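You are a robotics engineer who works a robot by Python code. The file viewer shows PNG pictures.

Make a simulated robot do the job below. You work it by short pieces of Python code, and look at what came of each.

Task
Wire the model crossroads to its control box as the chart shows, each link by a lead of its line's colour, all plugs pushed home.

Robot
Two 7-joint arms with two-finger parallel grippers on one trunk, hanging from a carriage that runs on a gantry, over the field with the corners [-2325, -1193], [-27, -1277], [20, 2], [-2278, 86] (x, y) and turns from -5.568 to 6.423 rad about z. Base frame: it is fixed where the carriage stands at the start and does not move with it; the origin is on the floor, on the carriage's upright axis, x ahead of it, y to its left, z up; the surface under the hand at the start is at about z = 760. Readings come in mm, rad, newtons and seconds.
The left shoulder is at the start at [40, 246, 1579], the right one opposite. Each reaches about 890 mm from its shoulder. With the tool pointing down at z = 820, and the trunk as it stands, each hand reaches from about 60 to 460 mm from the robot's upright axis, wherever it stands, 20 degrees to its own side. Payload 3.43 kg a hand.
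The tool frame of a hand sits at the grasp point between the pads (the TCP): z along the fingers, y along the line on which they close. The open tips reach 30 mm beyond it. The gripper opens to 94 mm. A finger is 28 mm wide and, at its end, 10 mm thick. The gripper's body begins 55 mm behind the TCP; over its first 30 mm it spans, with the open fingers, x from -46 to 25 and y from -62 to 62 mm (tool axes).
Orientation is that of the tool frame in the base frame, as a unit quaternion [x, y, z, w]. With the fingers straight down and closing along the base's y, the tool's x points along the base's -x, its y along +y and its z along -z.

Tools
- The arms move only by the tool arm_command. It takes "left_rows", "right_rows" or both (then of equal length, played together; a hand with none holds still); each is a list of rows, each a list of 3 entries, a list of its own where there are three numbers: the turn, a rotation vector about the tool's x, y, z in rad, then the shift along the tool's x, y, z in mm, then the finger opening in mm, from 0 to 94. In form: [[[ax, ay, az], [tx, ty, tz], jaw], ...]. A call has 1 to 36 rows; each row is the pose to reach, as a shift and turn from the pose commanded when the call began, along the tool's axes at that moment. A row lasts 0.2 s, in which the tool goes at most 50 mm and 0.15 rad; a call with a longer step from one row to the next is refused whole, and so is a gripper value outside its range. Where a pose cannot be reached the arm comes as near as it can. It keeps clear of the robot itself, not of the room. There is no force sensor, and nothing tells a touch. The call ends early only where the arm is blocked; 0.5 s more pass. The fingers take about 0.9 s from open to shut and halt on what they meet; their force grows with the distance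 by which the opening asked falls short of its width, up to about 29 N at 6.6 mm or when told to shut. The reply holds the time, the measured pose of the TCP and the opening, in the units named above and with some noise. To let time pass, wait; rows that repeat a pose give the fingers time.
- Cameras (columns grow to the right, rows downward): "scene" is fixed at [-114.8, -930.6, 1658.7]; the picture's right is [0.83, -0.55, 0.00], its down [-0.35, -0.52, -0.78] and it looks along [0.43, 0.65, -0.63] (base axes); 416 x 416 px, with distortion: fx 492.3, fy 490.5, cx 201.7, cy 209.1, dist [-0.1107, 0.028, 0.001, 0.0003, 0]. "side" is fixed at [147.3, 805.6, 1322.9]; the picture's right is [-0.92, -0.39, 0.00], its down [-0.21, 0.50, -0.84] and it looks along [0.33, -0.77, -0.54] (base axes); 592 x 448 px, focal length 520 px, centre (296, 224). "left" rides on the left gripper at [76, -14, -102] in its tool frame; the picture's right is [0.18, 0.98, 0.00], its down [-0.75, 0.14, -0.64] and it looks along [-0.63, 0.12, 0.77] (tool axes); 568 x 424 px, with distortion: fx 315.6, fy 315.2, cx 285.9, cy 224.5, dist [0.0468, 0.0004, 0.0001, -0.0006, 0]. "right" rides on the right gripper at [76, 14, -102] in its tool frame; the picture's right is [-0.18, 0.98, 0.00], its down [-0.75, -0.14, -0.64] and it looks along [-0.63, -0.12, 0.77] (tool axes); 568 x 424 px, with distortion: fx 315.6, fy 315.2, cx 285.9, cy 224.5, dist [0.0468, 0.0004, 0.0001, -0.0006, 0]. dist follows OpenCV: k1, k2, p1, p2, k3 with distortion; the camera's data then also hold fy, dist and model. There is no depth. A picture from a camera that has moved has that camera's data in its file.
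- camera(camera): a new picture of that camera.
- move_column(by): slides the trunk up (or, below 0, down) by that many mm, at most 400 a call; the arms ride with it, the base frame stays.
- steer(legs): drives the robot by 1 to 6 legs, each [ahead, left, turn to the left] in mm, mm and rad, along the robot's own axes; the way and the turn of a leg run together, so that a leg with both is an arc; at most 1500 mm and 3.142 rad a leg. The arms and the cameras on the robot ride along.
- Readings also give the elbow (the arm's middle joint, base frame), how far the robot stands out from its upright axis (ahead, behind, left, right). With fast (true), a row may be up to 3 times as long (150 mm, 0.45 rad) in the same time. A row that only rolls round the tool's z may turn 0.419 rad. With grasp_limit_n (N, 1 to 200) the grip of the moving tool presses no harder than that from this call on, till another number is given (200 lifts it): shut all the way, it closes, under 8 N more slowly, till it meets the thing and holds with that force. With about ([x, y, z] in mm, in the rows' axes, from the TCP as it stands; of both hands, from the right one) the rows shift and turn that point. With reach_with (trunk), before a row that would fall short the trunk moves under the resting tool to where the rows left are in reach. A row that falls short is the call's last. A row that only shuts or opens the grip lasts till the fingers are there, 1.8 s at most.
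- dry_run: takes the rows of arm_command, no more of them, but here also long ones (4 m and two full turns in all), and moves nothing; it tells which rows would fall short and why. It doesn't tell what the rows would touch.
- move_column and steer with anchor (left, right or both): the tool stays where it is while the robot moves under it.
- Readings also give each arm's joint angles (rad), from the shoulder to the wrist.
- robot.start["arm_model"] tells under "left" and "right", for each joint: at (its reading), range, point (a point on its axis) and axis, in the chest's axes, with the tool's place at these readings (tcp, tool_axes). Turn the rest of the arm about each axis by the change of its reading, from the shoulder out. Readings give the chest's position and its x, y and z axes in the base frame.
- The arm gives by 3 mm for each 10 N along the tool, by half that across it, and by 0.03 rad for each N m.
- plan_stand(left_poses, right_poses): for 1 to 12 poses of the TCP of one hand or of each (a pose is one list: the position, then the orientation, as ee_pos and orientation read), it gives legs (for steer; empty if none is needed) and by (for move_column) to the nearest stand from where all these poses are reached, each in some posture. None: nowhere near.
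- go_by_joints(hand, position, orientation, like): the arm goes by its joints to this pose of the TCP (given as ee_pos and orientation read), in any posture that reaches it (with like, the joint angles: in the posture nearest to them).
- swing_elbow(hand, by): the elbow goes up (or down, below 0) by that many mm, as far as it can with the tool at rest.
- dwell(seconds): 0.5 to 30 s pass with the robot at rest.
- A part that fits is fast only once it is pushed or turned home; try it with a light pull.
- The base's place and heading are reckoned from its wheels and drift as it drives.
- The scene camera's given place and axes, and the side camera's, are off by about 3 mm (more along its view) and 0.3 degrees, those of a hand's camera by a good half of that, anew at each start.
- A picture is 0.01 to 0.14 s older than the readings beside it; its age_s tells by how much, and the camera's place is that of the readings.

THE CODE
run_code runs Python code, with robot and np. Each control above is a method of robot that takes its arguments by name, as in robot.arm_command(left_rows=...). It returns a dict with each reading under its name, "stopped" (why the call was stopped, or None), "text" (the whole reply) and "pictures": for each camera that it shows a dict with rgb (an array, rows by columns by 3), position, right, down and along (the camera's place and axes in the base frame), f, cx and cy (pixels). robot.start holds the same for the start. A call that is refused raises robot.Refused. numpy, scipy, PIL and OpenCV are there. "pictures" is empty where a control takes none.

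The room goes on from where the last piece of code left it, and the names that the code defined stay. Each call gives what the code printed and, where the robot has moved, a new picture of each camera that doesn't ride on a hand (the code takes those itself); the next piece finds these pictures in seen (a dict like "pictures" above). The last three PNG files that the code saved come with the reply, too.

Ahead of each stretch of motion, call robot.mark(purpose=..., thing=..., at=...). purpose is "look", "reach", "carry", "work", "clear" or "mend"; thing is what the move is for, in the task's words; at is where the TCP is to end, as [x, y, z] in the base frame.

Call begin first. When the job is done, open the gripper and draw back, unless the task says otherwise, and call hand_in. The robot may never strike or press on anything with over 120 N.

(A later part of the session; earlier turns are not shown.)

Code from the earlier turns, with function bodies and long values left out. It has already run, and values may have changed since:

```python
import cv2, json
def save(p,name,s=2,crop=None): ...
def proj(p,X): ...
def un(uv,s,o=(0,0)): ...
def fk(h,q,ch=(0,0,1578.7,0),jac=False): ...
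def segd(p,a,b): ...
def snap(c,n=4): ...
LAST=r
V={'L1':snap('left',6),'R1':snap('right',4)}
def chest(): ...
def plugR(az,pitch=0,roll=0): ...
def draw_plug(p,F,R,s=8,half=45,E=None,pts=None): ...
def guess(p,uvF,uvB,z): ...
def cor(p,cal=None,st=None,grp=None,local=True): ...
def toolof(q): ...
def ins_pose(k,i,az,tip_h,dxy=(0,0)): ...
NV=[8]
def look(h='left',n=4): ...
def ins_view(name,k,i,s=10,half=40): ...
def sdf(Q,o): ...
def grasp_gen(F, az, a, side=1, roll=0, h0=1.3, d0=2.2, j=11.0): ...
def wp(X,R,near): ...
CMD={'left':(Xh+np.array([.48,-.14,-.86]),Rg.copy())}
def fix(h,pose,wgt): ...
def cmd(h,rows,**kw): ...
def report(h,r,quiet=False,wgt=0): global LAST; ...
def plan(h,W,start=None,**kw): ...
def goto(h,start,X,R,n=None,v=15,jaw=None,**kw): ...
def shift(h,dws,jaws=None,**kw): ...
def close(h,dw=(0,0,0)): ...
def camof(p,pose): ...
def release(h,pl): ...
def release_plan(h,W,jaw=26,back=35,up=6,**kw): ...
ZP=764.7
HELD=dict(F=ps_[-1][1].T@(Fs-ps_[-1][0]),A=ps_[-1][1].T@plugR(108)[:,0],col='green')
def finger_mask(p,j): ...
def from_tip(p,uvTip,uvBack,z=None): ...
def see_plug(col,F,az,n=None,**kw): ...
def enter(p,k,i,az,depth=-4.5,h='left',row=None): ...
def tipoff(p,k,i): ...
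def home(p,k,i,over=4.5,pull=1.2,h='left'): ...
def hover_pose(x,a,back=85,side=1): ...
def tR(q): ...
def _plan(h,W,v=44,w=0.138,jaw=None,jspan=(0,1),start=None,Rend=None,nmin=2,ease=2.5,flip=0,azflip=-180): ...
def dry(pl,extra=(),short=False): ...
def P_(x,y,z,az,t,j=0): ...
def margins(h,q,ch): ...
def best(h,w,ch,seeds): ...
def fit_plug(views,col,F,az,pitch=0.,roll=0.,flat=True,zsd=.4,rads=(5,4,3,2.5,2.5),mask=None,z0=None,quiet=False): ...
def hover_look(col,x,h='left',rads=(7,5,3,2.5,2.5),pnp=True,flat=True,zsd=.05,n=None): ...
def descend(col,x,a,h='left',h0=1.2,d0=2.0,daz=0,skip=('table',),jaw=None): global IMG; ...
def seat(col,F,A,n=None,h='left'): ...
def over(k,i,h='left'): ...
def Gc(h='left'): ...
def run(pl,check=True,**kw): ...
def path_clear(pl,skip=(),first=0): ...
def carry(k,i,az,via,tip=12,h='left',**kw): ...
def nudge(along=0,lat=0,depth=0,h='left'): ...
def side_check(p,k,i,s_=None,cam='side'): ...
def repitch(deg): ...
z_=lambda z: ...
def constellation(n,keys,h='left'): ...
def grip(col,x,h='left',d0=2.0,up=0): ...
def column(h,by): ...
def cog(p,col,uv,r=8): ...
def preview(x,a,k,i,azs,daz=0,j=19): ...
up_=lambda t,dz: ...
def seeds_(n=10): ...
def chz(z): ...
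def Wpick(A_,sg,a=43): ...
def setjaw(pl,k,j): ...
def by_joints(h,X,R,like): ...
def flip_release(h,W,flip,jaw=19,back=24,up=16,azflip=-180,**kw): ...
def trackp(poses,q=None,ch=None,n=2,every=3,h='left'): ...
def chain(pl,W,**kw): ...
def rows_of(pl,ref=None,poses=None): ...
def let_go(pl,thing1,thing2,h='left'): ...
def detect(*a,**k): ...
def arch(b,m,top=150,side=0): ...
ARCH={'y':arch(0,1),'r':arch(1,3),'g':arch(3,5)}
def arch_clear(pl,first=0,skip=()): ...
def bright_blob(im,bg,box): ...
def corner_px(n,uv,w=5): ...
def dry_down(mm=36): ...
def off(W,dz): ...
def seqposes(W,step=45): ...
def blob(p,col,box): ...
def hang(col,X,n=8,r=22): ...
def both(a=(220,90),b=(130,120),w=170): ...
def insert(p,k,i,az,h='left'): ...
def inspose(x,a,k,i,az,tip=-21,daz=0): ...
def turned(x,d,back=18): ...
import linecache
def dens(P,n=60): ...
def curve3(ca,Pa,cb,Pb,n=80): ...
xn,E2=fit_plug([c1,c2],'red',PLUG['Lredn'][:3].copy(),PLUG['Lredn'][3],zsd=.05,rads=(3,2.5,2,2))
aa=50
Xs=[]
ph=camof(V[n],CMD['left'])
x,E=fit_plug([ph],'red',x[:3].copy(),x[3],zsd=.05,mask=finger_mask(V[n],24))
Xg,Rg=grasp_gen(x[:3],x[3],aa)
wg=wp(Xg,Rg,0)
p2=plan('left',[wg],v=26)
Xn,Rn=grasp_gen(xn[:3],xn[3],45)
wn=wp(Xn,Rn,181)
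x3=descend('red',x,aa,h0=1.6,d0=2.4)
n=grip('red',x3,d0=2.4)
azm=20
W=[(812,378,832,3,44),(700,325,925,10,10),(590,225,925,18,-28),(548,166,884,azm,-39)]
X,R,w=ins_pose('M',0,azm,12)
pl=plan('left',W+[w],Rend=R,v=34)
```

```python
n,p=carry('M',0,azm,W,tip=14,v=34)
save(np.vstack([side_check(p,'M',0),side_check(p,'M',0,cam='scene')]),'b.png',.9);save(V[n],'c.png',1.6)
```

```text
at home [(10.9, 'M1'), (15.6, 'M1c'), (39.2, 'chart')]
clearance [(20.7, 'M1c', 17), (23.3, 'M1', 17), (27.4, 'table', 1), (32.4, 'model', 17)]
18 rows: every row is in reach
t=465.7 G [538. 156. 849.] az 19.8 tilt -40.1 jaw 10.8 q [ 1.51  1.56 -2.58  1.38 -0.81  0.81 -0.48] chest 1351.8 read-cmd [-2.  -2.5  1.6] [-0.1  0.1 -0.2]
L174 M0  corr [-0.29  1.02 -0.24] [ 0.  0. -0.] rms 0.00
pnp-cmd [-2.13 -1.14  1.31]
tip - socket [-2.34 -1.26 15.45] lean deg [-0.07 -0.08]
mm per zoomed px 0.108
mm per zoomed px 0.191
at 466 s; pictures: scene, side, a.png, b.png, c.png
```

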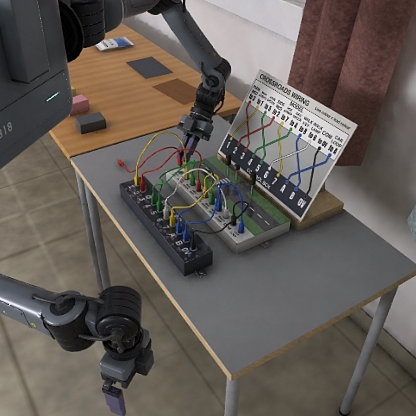

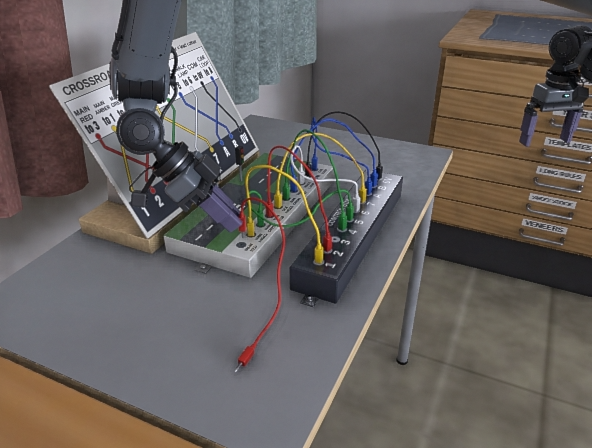

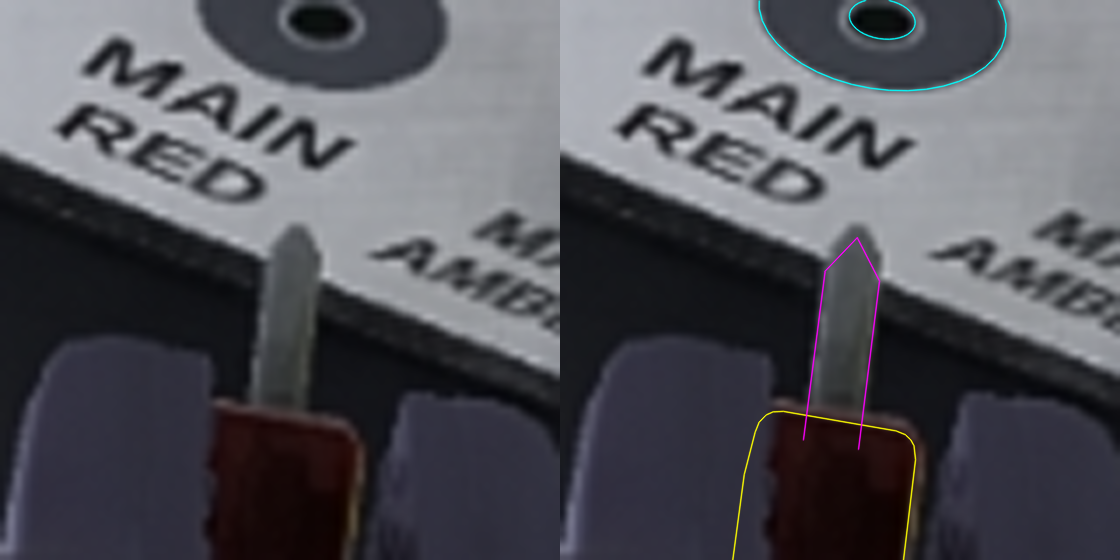

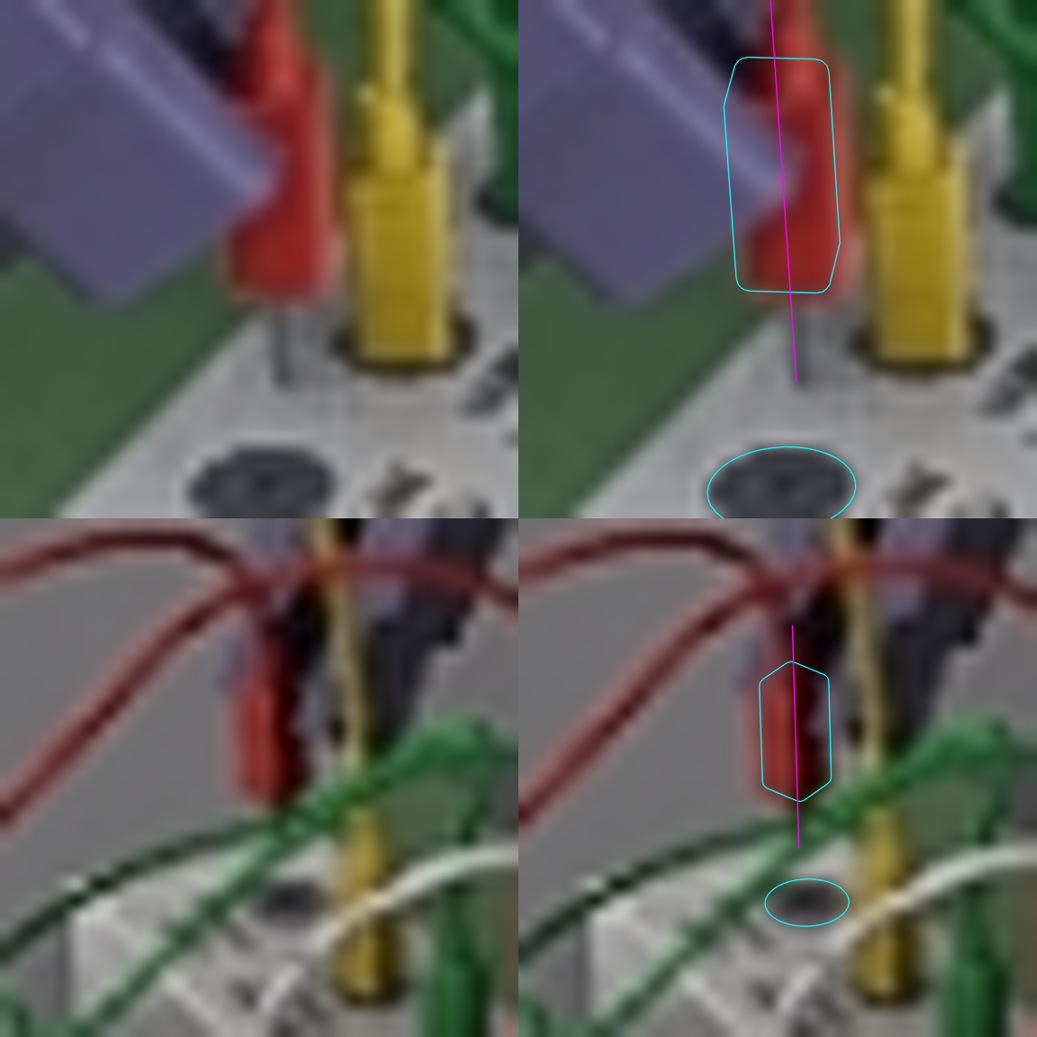

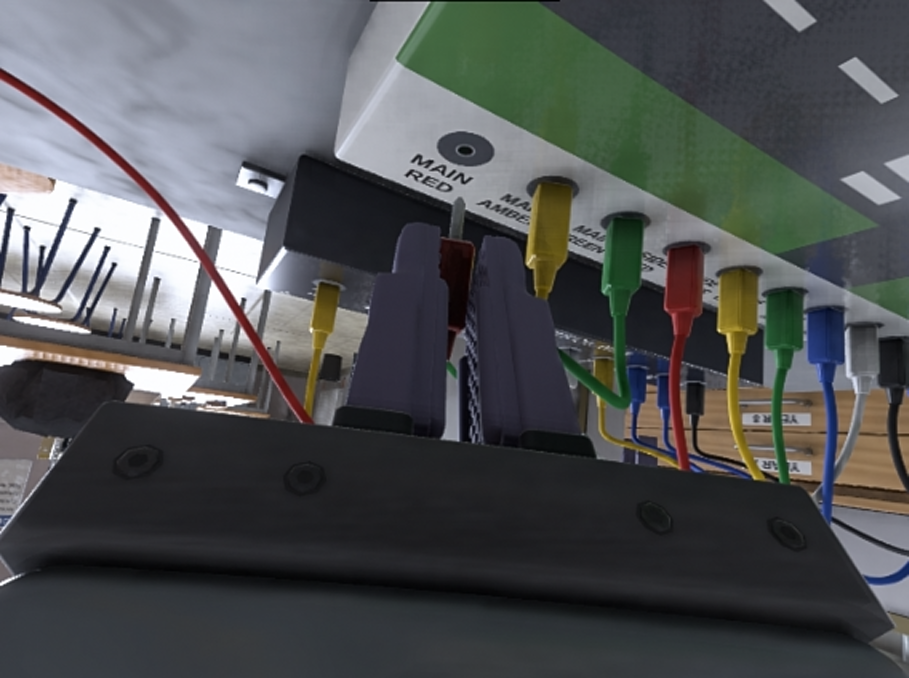

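```python
H0={k:(v.copy() if hasattr(v,'copy') else v) for k,v in HELD.items()}
nudge(.65,.05,1.4);A=HELD['A']+.025*np.array([.766,0,-.643]);HELD['A']=A/np.linalg.norm(A)
a=ins_view(n,'M',0,s=7);s2=snap('side',8);s1=snap('scene',8);c1,c2=cor(s1),cor(s2)
save(np.vstack([side_check(p,'M',0,s_=s2)[:,:1120],a[:,:1120]]),'a.png',1)
save(s2['rgb'],'b.png',12,(215,325,285,390))
```

```text
tip - socket [-3.1 -1.7 14.2] lean deg [1.28 0.41]
mm per zoomed px 0.108
at 466 s; pictures: a.png, b.png
```

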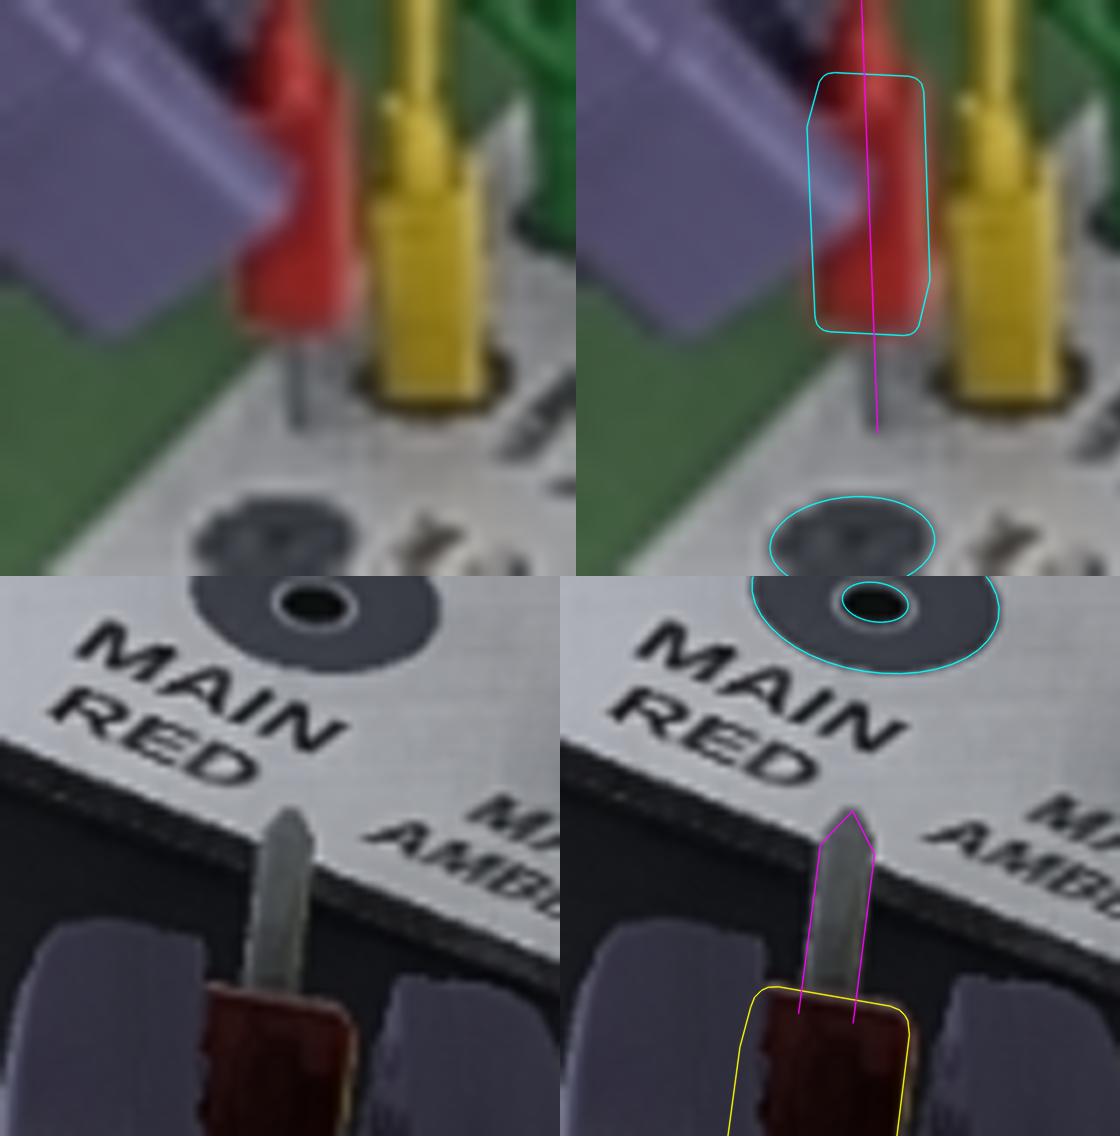

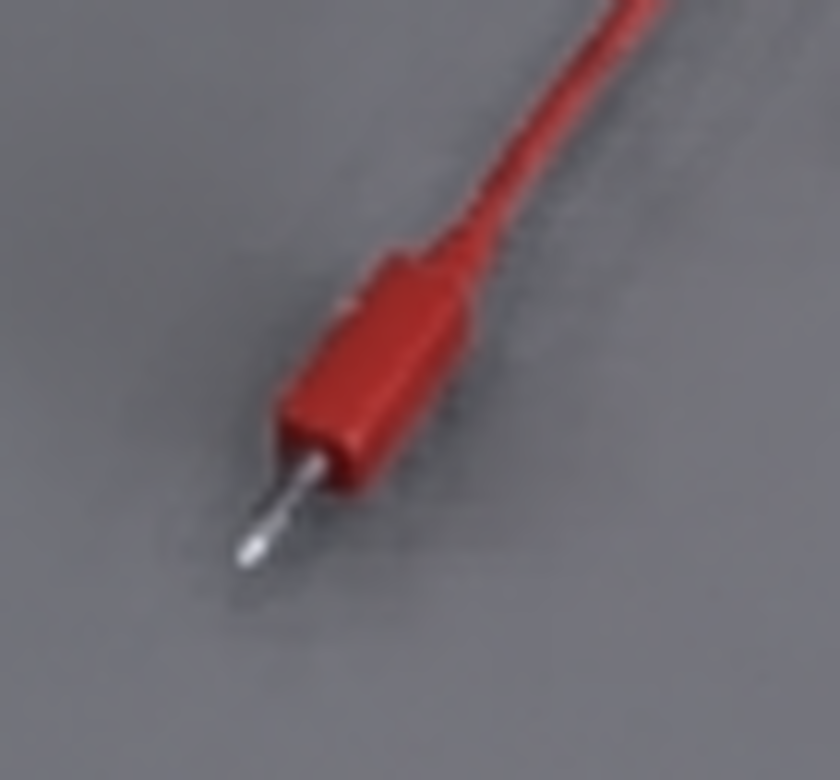

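```python
n,p=insert(p,'M',0,azm)
n8=look(n=8);im=V[n8]['rgb'][100:240,230:520];save((255*(im/255.)**.6).astype(np.uint8),'b.png',5.5)
s2=snap('side',8);s1=snap('scene',8);c1,c2=cor(s1),cor(s2);save(s2['rgb'],'c.png',6,(190,190,320,400))
```

```text
8 rows: every row is in reach
t=467.4 G [540. 159. 829.] az 20.2 tilt -41.6 jaw 10.8 q [ 1.35  1.46 -2.58  1.31 -0.6   0.92 -0.37] chest 1351.8 read-cmd [-2.3 -1.2 -0.7] [-0.1  0.1  0.1]
L175 M0  corr [-0.08  0.14  0.03] [ 0.  0. -0.] rms 0.00
tip - socket [-1.56 -0.8  -5.59] lean deg [-0.1  -0.11]
t=468.6 G [542. 160. 817.] az 20.3 tilt -42.0 jaw 10.8 q [ 1.05  1.43 -2.29  1.25 -0.59  0.94 -0.38] chest 1353.3 read-cmd [1.2 0.5 3.7] [-0.2  0.6  0.2]
no sockets
tip - socket [  0.06  -0.15 -17.51] lean deg [-0.54 -0.21]
profile -1.5:30,20,22 -1.2:36,24,26 -0.9:33,19,21 -0.6:23,9,10 -0.3:18,3,3 0.0:18,3,3 0.3:20,4,4 0.6:21,4,4 0.9:21,4,5 1.2:21,5,5 1.5:21,5,5 1.8:22,5,5
t=469.4 G [541. 160. 818.] az 20.1 tilt -41.5 jaw 10.8 q [ 1.01  1.45 -2.22  1.26 -0.64  0.92 -0.41] chest 1350.4 read-cmd [0.6 0.7 0.7] [-0.   0.1  0.1]
no sockets
tip - socket [ -0.15   0.29 -16.48] lean deg [-0.08 -0.02]
profile -1.5:26,20,23 -1.2:21,13,16 -0.9:21,12,15 -0.6:25,16,18 -0.3:33,23,25 0.0:37,25,27 0.3:31,18,19 0.6:22,7,8 0.9:18,3,3 1.2:19,3,3 1.5:21,4,4 1.8:22,5,5
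rose under the pull 1.03
at 469 s; pictures: scene, side, a.png, b.png, c.png
```

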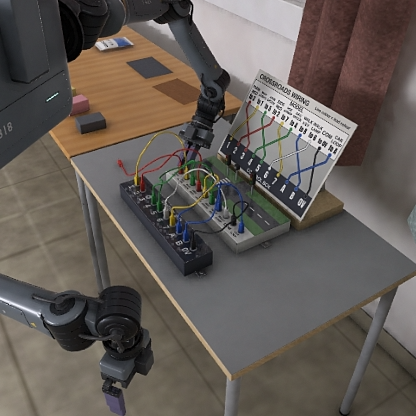

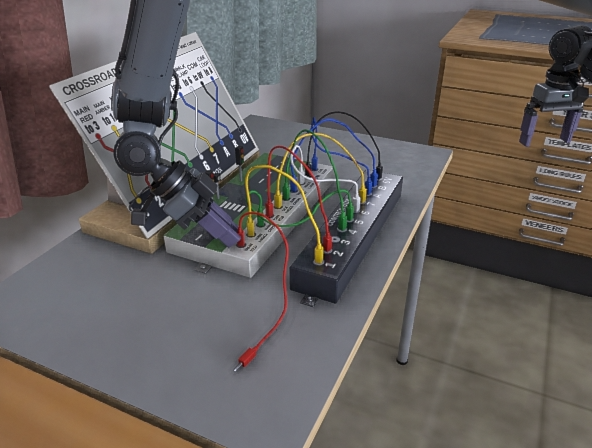

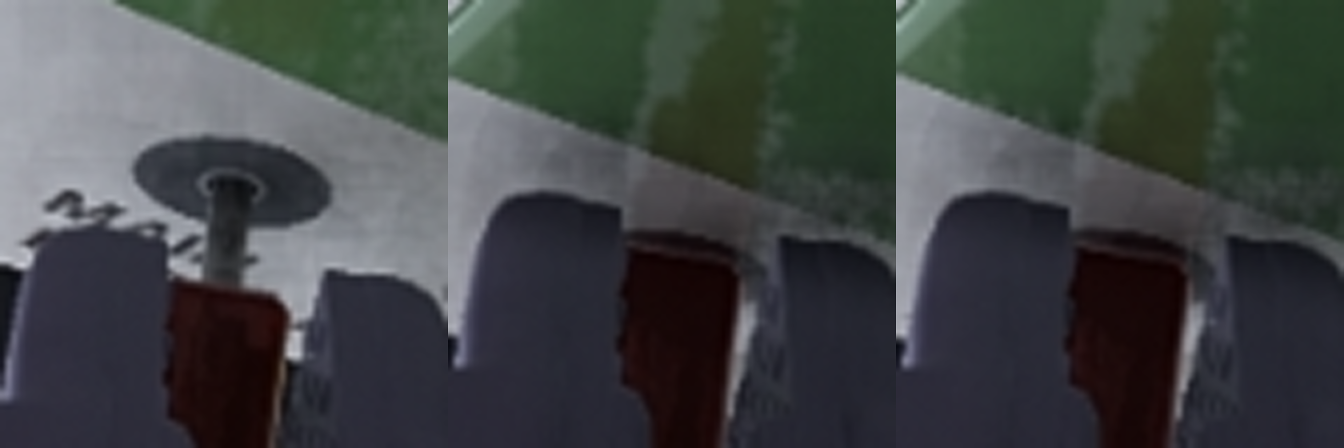

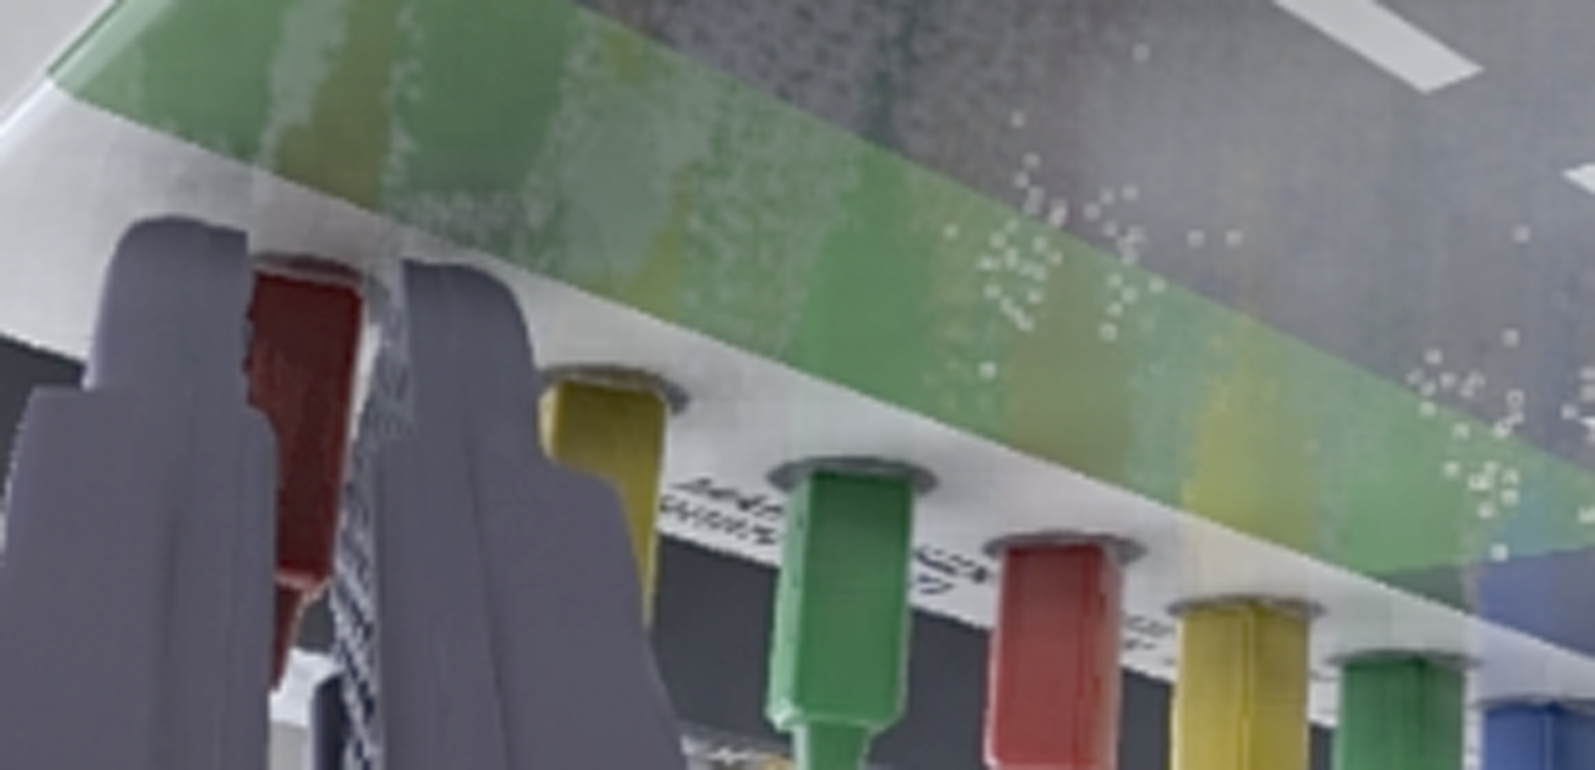

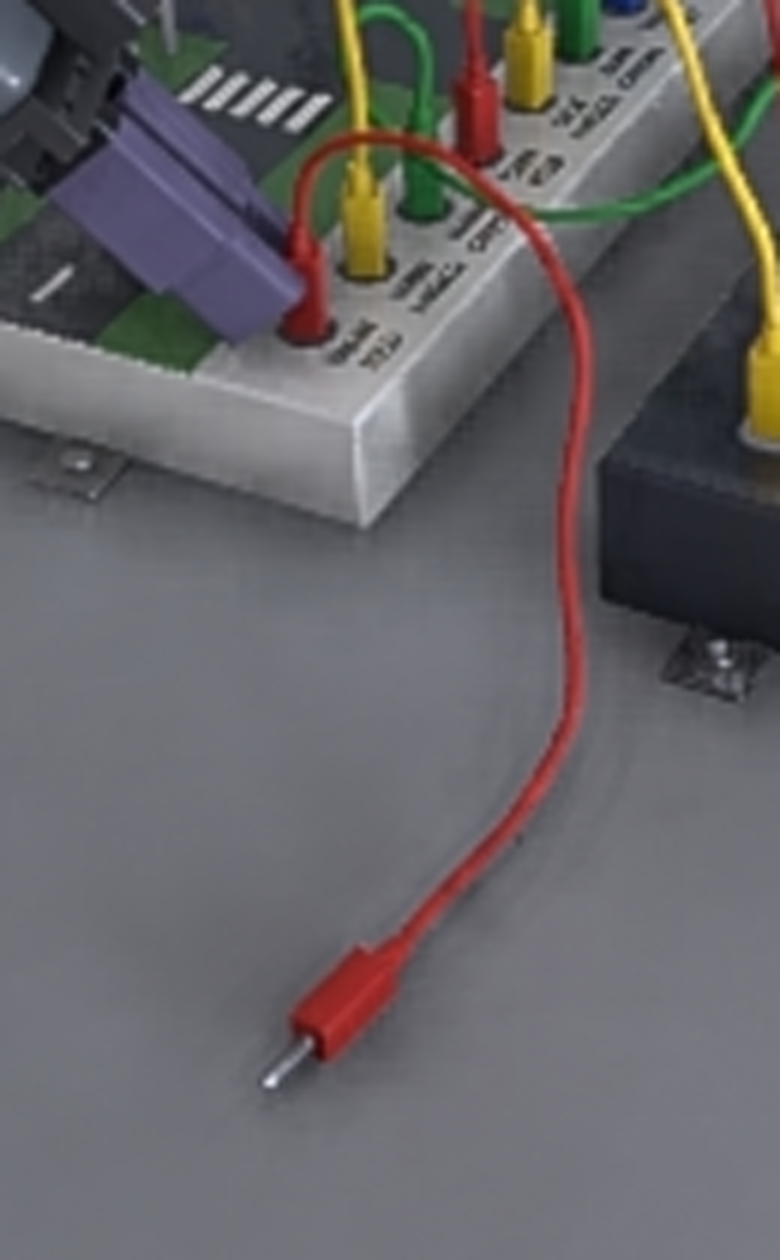

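```python
F,az=guess(c2,un((313,1040),6,(190,190)),un((395,950),6,(190,190)),ZP);print(F,az)
x2,E=fit_plug([c1,c2],'red',F,az,zsd=2,flat=False,rads=(3,2.5,2,1.5,1.5))
save(np.hstack([draw_plug(c,x2[:3],plugR(*x2[3:]),s=12,half=24,E=e) for c,e in zip((c1,c2),E)]),'a.png',1)
im1=cv2.resize(s1['rgb'][115:225,115:225],None,fx=8,fy=8,interpolation=cv2.INTER_CUBIC);im2=cv2.resize(s2['rgb'][120:280,230:390],None,fx=5.5,fy=5.5,interpolation=cv2.INTER_CUBIC)
for im,c,o,s_ in((im1,c1,(115,115),8),(im2,c2,(230,120),5.5)):
  for k,col in(('y',(255,128,0)),('r',(255,0,255)),('g',(0,255,255))):
    for u in proj(c,ARCH[k][::2]):cv2.circle(im,tuple(int(v) for v in (u-o+.5)*s_),2,col,-1)
save(np.hstack([im1,im2]),'b.png',1)
```

```text
[415.18 367.81 764.7 ] 81.40731756103037
red F [416.12 368.   765.11] az/pitch/roll [75.21  7.06 -4.28] bias -0.03 rms 0.16 [7, 25]
at 469 s; pictures: a.png, b.png
```

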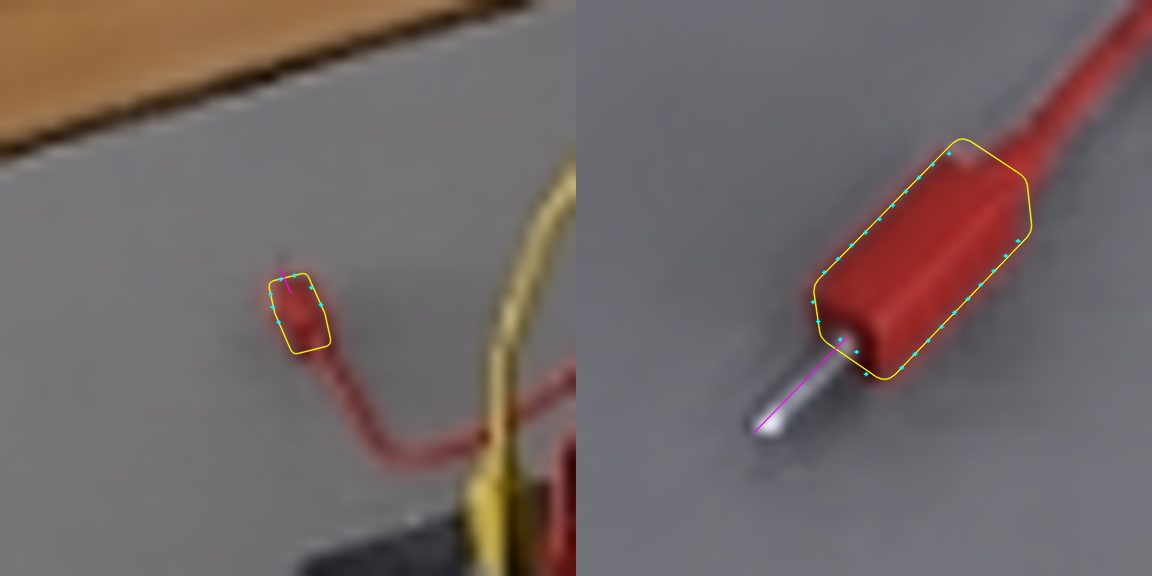

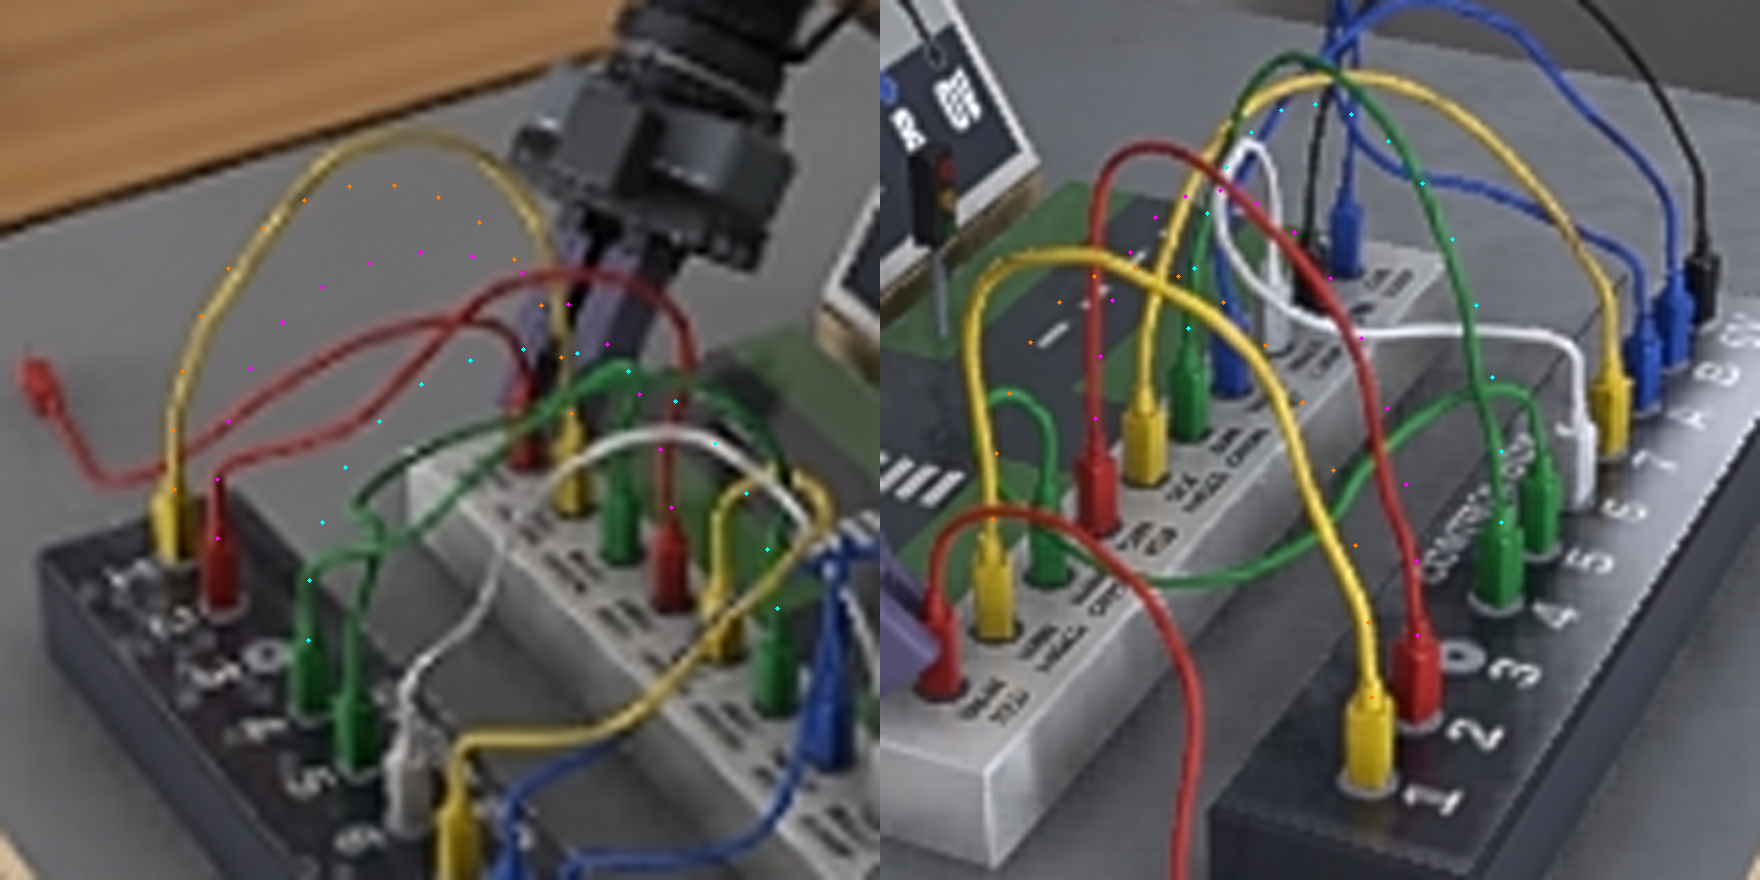

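```python
S1=lambda P:un(P,8,(115,115));S2=lambda P:un(np.array(P)-[880,0],5.5,(230,120))
X,e=curve3(c1,S1([(172,480),(178,400),(205,315),(255,240),(310,170),(370,138),(430,135),(490,165),(535,220),(560,300),(570,400)]),c2,S2([(1368,680),(1358,600),(1315,500),(1285,400),(1250,335),(1180,285),(1100,256),(1030,256),(985,280),(970,350),(980,440),(990,550)]))
print(np.c_[X,e][::6].round(0));ARCH['y']=X
X,e=curve3(c1,S1([(218,520),(222,470),(280,445),(350,425),(410,370),(470,305),(530,277),(600,272),(660,298),(688,355),(678,420),(670,510)]),c2,S2([(1415,630),(1408,560),(1385,480),(1365,380),(1330,300),(1270,225),(1200,162),(1150,146),(1108,175),(1097,260),(1095,350),(1095,440)]))
print(np.c_[X,e][::6].round(0));ARCH['r']=X
X,e=curve3(c1,S1([(308,630),(308,575),(335,553),(390,545),(450,500),(520,435),(580,390),(630,368),(690,385),(750,425),(782,480),(778,560),(772,630)]),c2,S2([(1500,520),(1492,450),(1470,360),(1450,260),(1410,160),(1360,90),(1300,56),(1255,80),(1225,160),(1205,250),(1190,345)]))
print(np.c_[X,e][::6].round(0));ARCH['g']=X
X,e=curve3(c1,S1([(522,395),(518,350),(480,322),(420,322),(340,352),(270,400),(190,452),(115,478),(75,440),(55,410)]),c2,un([(302,235),(305,175),(345,140),(420,142),(490,180),(550,250),(583,340),(570,500),(575,700),(520,810),(410,940)],6,(190,190)))
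print(np.c_[X,e][::6].round(0));RC=X
```

```text
[[380. 160. 844.   2.]
 [383. 160. 865.   1.]
 [390. 162. 887.   1.]
 [400. 162. 907.   1.]
 [407. 156. 923.   2.]
 [419. 151. 941.   2.]
 [433. 152. 953.   0.]
 [450. 154. 961.   2.]
 [473. 153. 961.   1.]
 [494. 148. 955.   0.]
 [512. 143. 938.   0.]
 [521. 133. 919.   0.]
 [525. 127. 896.   1.]
 [526. 123. 872.   1.]
 [526. 121. 845.   1.]]
[[380. 127. 844.   3.]
 [382. 124. 864.   0.]
 [394. 112. 878.   1.]
 [405.  95. 890.   1.]
 [416.  79. 902.   1.]
 [429.  72. 918.   0.]
 [444.  69. 932.   0.]
 [460.  66. 944.   2.]
 [477.  58. 949.   2.]
 [497.  51. 948.   1.]
 [514.  43. 937.   1.]
 [523.  38. 916.   1.]
 [524.  41. 891.   1.]
 [523.  45. 868.   0.]
 [523.  46. 842.   1.]]
[[377.  54. 841.   2.]
 [379.  54. 864.   1.]
 [388.  43. 879.   1.]
 [400.  24. 890.   1.]
 [410.  13. 906.   0.]
 [420.   4. 921.   1.]
 [433.  -3. 937.   1.]
 [447.  -9. 948.   1.]
 [465. -15. 956.   1.]
 [480. -28. 952.   0.]
 [498. -33. 936.   1.]
 [508. -41. 918.   0.]
 [513. -37. 894.   0.]
 [516. -31. 872.   1.]
 [518. -27. 847.   1.]]
[[526. 154. 831.   2.]
 [525. 154. 851.   1.]
 [510. 156. 868.   1.]
 [492. 157. 873.   0.]
 [475. 160. 876.   1.]
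 [459. 164. 871.   1.]
 [446. 169. 863.   0.]
 [433. 177. 852.   1.]
 [425. 188. 839.   1.]
 [420. 204. 823.   1.]
 [414. 220. 808.   1.]
 [407. 236. 794.   1.]
 [398. 255. 783.   0.]
 [398. 277. 777.   2.]
 [404. 293. 765.   3.]
 [407. 319. 766.   2.]]
at 469 s; pictures: none, as the robot has not moved
```

```python
x2=np.r_[415.8,368,ZP,78,0,0];zc0=LAST['chest position'][2]
def armclear(q,chv,keys=('y','r')):
    pts=fk('left',q,chv)[2];return {k:[round(min(segd(a,pts[i],pts[i+1]) for a in ARCH[k])) for i in (3,4,5)] for k in keys},pts[3].round()
for aa,daz in((46,0),(43,0),(43,-8),(45,-12),(41,-5)):
    xa=turned(x2,daz);Xg,Rg=grasp_gen(xa[:3],xa[3],aa);wg=wp(Xg,Rg,70);Xh,Rh=hover_pose(xa,aa-8,back=55);wh=wp(Xh,Rh,70)
    W=[(560,215,880,26,-32),(480,290,895,50,10),wh]
    pl=release_plan('left',W,jaw=19,back=22,up=22,Rend=Rh);setjaw(pl,5,25)
    p2=chain(pl,[wg],v=26);print(aa,daz,np.round(wh));dry(p2);w_,qg=trackp(p2['poses'],n=1,every=0);print('  margin %.2f'%w_,qg,armclear(qg,chest()));arch_clear(p2,first=2,skip=('g','w','y2','b','b2'))
    out=preview(x2,aa,'B',2,(172,178),daz=daz)
```

```text
46 0 [405. 316. 832.  78.  38.]
23 rows: every row is in reach
  margin 0.29 [ 0.17  1.29 -1.67  1.78 -1.02 -0.86  1.45] ({'y': [12, 12, 47], 'r': [95, 93, 95]}, array([ 510.,  231., 1228.]))
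arches {'y': (2, 16), 'r': (39, 22)}
 insert az 172 [(10.5, 'B1'), (11.0, 'B3'), (11.1, 'B1c')]
 insert az 178 [(11.3, 'B1'), (11.3, 'B3'), (13.6, 'B3c')]
43 0 [405. 318. 834.  78.  35.]
22 rows: every row is in reach
  margin 0.29 [ 0.07  1.34 -1.58  1.81 -0.91 -0.86  1.35] ({'y': [29, 29, 55], 'r': [112, 106, 106]}, array([ 509.,  243., 1242.]))
arches {'y': (1, 19), 'r': (51, 21)}
 insert az 172 [(10.6, 'B1'), (11.0, 'B3'), (11.8, 'B1c')]
 insert az 178 [(11.3, 'B1'), (11.3, 'B3'), (14.3, 'B1c')]
43 -8 [401. 319. 834.  70.  35.]
22 rows: every row is in reach
  margin 0.29 [ 0.06  1.33 -1.62  1.84 -0.84 -0.99  1.24] ({'y': [41, 41, 69], 'r': [121, 111, 112]}, array([ 507.,  244., 1239.]))
arches {'y': (3, 21), 'r': (47, 21)}
 insert az 172 [(10.6, 'B1'), (11.0, 'B3'), (11.8, 'B1c')]
 insert az 178 [(11.3, 'B1'), (11.3, 'B3'), (14.3, 'B1c')]
45 -12 [398. 319. 833.  66.  37.]
22 rows: every row is in reach
  margin 0.29 [ 0.05  1.29 -1.63  1.83 -0.9  -1.06  1.25] ({'y': [38, 38, 73], 'r': [111, 106, 112]}, array([ 503.,  242., 1227.]))
arches {'y': (4, 21), 'r': (40, 21)}
 insert az 172 [(10.6, 'B1'), (11.0, 'B3'), (11.3, 'B1c')]
 insert az 178 [(11.3, 'B1'), (11.3, 'B3'), (13.9, 'B3c')]
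41 -5 [403. 320. 834.  73.  33.]
22 rows: every row is in reach
  margin 0.30 [ 0.05  1.36 -1.62  1.85 -0.78 -0.93  1.21] ({'y': [47, 47, 68], 'r': [130, 116, 116]}, array([ 509.,  247., 1250.]))
arches {'y': (2, 21), 'r': (56, 21)}
 insert az 172 [(10.5, 'B1'), (11.0, 'B3'), (12.2, 'B1c')]
 insert az 178 [(11.3, 'B1'), (11.3, 'B3'), (14.4, 'B1c')]
at 469 s; pictures: scene, side
```

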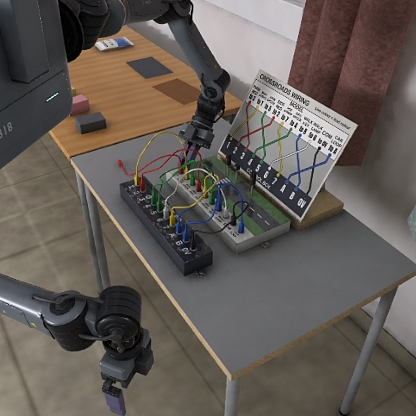

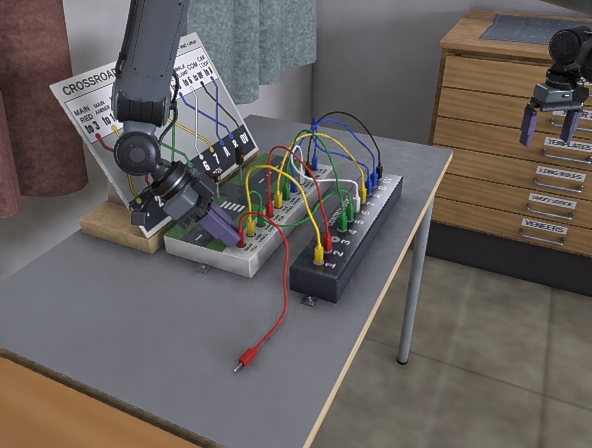

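```python
def pickplan(aa,daz,back=50):
    xa=turned(x2,daz);Xg,Rg=grasp_gen(xa[:3],xa[3],aa);wg=wp(Xg,Rg,70);Xh,Rh=hover_pose(xa,aa-10,back=back);wh=wp(Xh,Rh,70)
    pl=release_plan('left',[(560,215,880,26,-32),(485,300,895,48,5),wh],jaw=19,back=22,up=22,Rend=Rh);setjaw(pl,5,26)
    return pl,wg
for aa,daz in((40,-14),(38,-10),(36,-6),(36,-12),(34,-6)):
    pl,wg=pickplan(aa,daz);p2=chain(pl,[wg],v=26);w_,qg=trackp(p2['poses'],n=1,every=0);print(aa,daz,'margin %.2f'%w_,armclear(qg,chest(),('y',)),end=' ');arch_clear(p2,first=2,skip=('g','w','y2','b','b2'))
    for dz in(200,270):
      for azb in(175,):
        Xi,Ri,wi=inspose(x2,aa,'B',2,azb,daz=daz)
        W3=off([(420,290,1010,85,20),(405,165,1030,125,-20),(362,95,975,165,wi[4]+3),(362,89,880,azb,wi[4]),wi],-dz)
        p3=chain(p2,W3);w_,q_=trackp(p3['poses'][len(p2['poses']):],q=qg,n=1,every=0);print('    dz',dz,azb,'margin %.2f'%w_,q_,end=' ');dry(p3)
```

```text
40 -14 margin 0.30 ({'y': [69, 69, 87]}, array([ 513.,  241., 1251.])) arches {'y': (16, 19), 'r': (58, 19)}
    dz 200 175 margin 0.03 [-0.58  0.24 -0.66  1.12  1.11 -0.24  1.1 ] 43 rows: every row is in reach
    dz 270 175 margin 0.10 [-0.29  0.05 -0.74  0.41  1.04 -0.12  1.46] 43 rows: every row is in reach
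38 -10 margin 0.32 ({'y': [72, 72, 84]}, array([ 515.,  244., 1261.])) arches {'y': (11, 19), 'r': (65, 19)}
    dz 200 175 margin 0.00 [-0.58  0.2  -0.62  1.07  1.12 -0.18  1.09] 43 rows: every row is in reach
    dz 270 175 margin 0.09 [-0.24 -0.06 -0.36  0.28  1.    0.23  1.29] 43 rows: every row is in reach
36 -6 margin 0.34 ({'y': [77, 76, 84]}, array([ 516.,  247., 1270.])) arches {'y': (12, 19), 'r': (74, 19)}
    dz 200 175 margin 0.03 [-0.57  0.15 -0.58  1.03  1.13 -0.11  1.08] 43 rows: every row is in reach
    dz 270 175 margin 0.07 [-0.23 -0.11 -0.01  0.3   0.89  0.51  1.05] 43 rows: every row is in reach
36 -12 margin 0.26 ({'y': [87, 87, 92]}, array([ 516.,  245., 1268.])) arches {'y': (19, 18), 'r': (71, 18)}
    dz 200 175 margin 0.02 [-0.57  0.16 -0.58  1.03  1.13 -0.11  1.08] 42 rows: every row is in reach
    dz 270 175 margin 0.06 [-0.23 -0.11 -0.01  0.3   0.89  0.5   1.05] 42 rows: every row is in reach
34 -6 margin 0.33 ({'y': [88, 87, 90]}, array([ 516.,  250., 1278.])) arches {'y': (18, 19), 'r': (81, 19)}
    dz 200 175 margin 0.03 [-0.56  0.11 -0.54  0.97  1.14 -0.04  1.08] 43 rows: every row is in reach
    dz 270 175 margin 0.04 [-0.21 -0.14  0.22  0.3   0.77  0.69  0.87] 43 rows: every row is in reach
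at 469 s; pictures: scene, side
```

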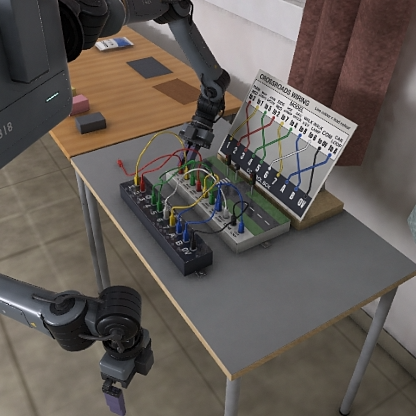

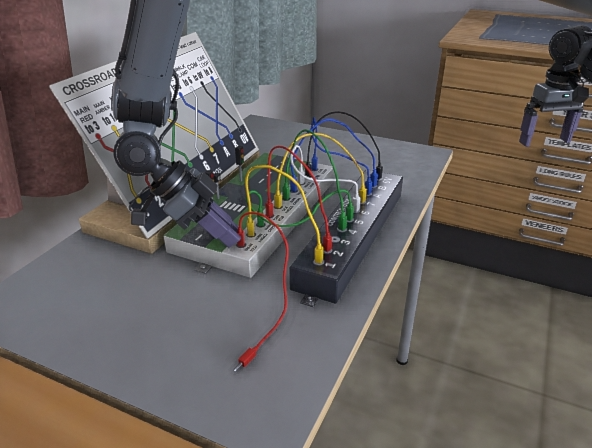

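```python
aa,daz=41,-13
pl,wg=pickplan(aa,daz);p2=chain(pl,[wg],v=26);w_,qg=trackp(p2['poses'],n=1,every=0);print(armclear(qg,chest(),('y',)))
for dz,azb in((200,172),(235,172),(235,166)):
        Xi,Ri,wi=inspose(x2,aa,'B',2,azb,daz=daz)
        W3=off([(420,260,1020,85,15),(405,160,1025,125,-22),(366,95,965,160,wi[4]+3),(364,89,880,azb,wi[4]),wi],-dz)
        p3=chain(p2,W3);print('dz',dz,azb);w_,q_=trackp(p3['poses'][len(p2['poses']):],q=qg,n=2,every=3);dry(p3)
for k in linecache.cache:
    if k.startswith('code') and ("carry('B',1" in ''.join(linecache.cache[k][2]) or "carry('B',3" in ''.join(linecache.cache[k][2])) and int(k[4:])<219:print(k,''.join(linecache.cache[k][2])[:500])
```

```text
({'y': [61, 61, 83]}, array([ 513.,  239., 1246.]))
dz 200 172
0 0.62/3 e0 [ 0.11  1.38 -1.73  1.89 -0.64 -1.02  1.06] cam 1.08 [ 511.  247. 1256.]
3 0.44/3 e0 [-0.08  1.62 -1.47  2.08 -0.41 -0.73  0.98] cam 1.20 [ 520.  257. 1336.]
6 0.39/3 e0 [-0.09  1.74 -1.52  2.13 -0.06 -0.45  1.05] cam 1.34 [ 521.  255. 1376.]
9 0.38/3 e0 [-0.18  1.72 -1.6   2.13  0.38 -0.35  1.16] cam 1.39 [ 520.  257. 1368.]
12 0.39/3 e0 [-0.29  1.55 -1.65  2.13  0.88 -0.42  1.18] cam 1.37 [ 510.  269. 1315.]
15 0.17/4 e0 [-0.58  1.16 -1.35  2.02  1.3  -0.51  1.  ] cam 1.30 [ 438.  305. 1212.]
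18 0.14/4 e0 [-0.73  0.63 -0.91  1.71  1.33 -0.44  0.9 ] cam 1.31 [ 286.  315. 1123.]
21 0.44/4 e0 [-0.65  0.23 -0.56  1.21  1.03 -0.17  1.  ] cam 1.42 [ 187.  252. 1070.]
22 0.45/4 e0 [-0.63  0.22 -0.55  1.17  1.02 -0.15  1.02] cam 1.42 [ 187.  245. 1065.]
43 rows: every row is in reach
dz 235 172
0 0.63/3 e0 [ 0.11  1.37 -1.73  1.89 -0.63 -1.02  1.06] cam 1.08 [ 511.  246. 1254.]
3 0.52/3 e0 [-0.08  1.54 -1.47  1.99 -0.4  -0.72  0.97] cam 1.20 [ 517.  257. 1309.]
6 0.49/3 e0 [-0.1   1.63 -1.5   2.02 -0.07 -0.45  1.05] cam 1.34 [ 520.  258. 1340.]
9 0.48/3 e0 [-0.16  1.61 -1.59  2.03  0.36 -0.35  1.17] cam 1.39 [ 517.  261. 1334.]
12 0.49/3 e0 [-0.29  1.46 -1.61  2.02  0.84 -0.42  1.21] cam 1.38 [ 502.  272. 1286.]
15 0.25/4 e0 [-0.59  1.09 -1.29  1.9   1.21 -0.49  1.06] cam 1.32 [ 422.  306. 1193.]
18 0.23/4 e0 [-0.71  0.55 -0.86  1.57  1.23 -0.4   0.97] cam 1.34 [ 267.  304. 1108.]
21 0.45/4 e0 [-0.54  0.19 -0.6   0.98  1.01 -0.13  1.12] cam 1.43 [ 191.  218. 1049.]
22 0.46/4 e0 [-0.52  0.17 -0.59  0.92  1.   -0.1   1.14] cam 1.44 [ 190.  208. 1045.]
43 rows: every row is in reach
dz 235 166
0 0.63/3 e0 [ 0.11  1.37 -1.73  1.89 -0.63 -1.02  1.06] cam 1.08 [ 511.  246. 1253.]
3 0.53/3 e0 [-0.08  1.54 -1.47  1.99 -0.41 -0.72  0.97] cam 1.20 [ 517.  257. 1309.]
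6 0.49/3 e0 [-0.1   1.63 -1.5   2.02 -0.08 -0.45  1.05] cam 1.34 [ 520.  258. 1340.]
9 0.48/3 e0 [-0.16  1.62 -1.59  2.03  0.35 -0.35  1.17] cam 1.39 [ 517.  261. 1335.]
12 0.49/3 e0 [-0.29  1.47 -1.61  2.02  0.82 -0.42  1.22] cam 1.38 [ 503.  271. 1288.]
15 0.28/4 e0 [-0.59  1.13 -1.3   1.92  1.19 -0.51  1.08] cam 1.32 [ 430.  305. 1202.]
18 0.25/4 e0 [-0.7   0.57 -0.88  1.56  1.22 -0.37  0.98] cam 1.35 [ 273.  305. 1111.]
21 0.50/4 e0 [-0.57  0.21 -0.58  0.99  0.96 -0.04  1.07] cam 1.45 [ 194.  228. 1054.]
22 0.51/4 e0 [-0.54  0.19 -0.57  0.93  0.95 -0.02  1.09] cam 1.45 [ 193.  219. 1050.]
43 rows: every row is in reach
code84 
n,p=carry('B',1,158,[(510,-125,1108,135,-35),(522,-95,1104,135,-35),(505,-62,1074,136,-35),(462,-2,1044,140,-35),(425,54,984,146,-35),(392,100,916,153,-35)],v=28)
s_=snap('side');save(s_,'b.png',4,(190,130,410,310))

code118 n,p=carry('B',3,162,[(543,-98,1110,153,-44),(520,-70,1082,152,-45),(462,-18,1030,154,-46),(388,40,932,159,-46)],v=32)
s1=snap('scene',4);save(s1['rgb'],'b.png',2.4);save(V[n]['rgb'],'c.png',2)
at 469 s; pictures: scene, side
```

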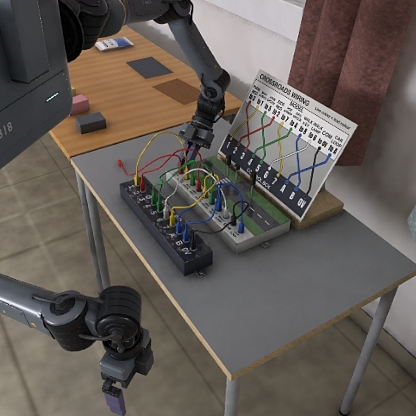

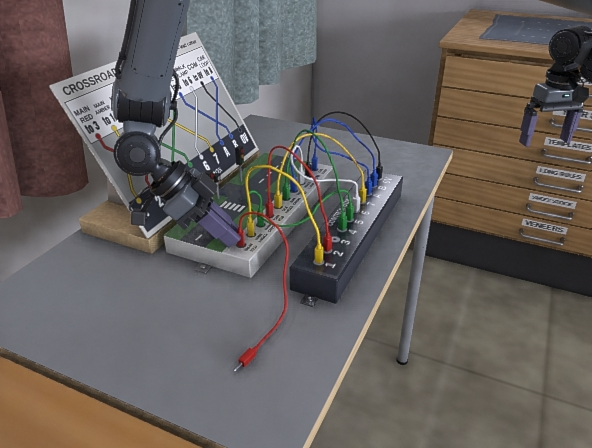

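```python
ARCH['r2']=RC
path_clear(pl,skip=('M0','model'));arch_clear(pl,first=2,skip=('g','w','y2','b','b2'))
r=let_go(pl,'red plug in MAIN RED','last red lead, second plug');print(r['left_elbow'])
n,x=hover_look('red',x2)
qn=np.array(LAST['left_joint angles']);print(armclear(qn,chest(),('y',)))
```

```text
clearance [(11.6, 'M1', 0), (15.2, 'M1c', 0), (38.7, 'chart', 0), (56.1, 'table', 14)]
arches {'y': (41, 14), 'r': (100, 14), 'r2': (33, 2)}
15 rows: every row is in reach
t=474.4 G [401. 327. 832.] az 65.0 tilt 30.8 jaw 25.9 q [ 0.8   1.63 -2.49  2.12 -0.23 -0.97  0.68] chest 1353.6 read-cmd [0.6 1.3 0.8] [-0.2 -0.  -0. ]
[505.4, 272.8, 1338.6]
red F [415.72 367.87 764.7 ] az/pitch/roll [79.68  0.    0.  ] bias 0.27 rms 0.22 [59]
({'y': [149, 125, 114]}, array([ 507.,  273., 1338.]))
at 474 s; pictures: scene, side, a.png
```

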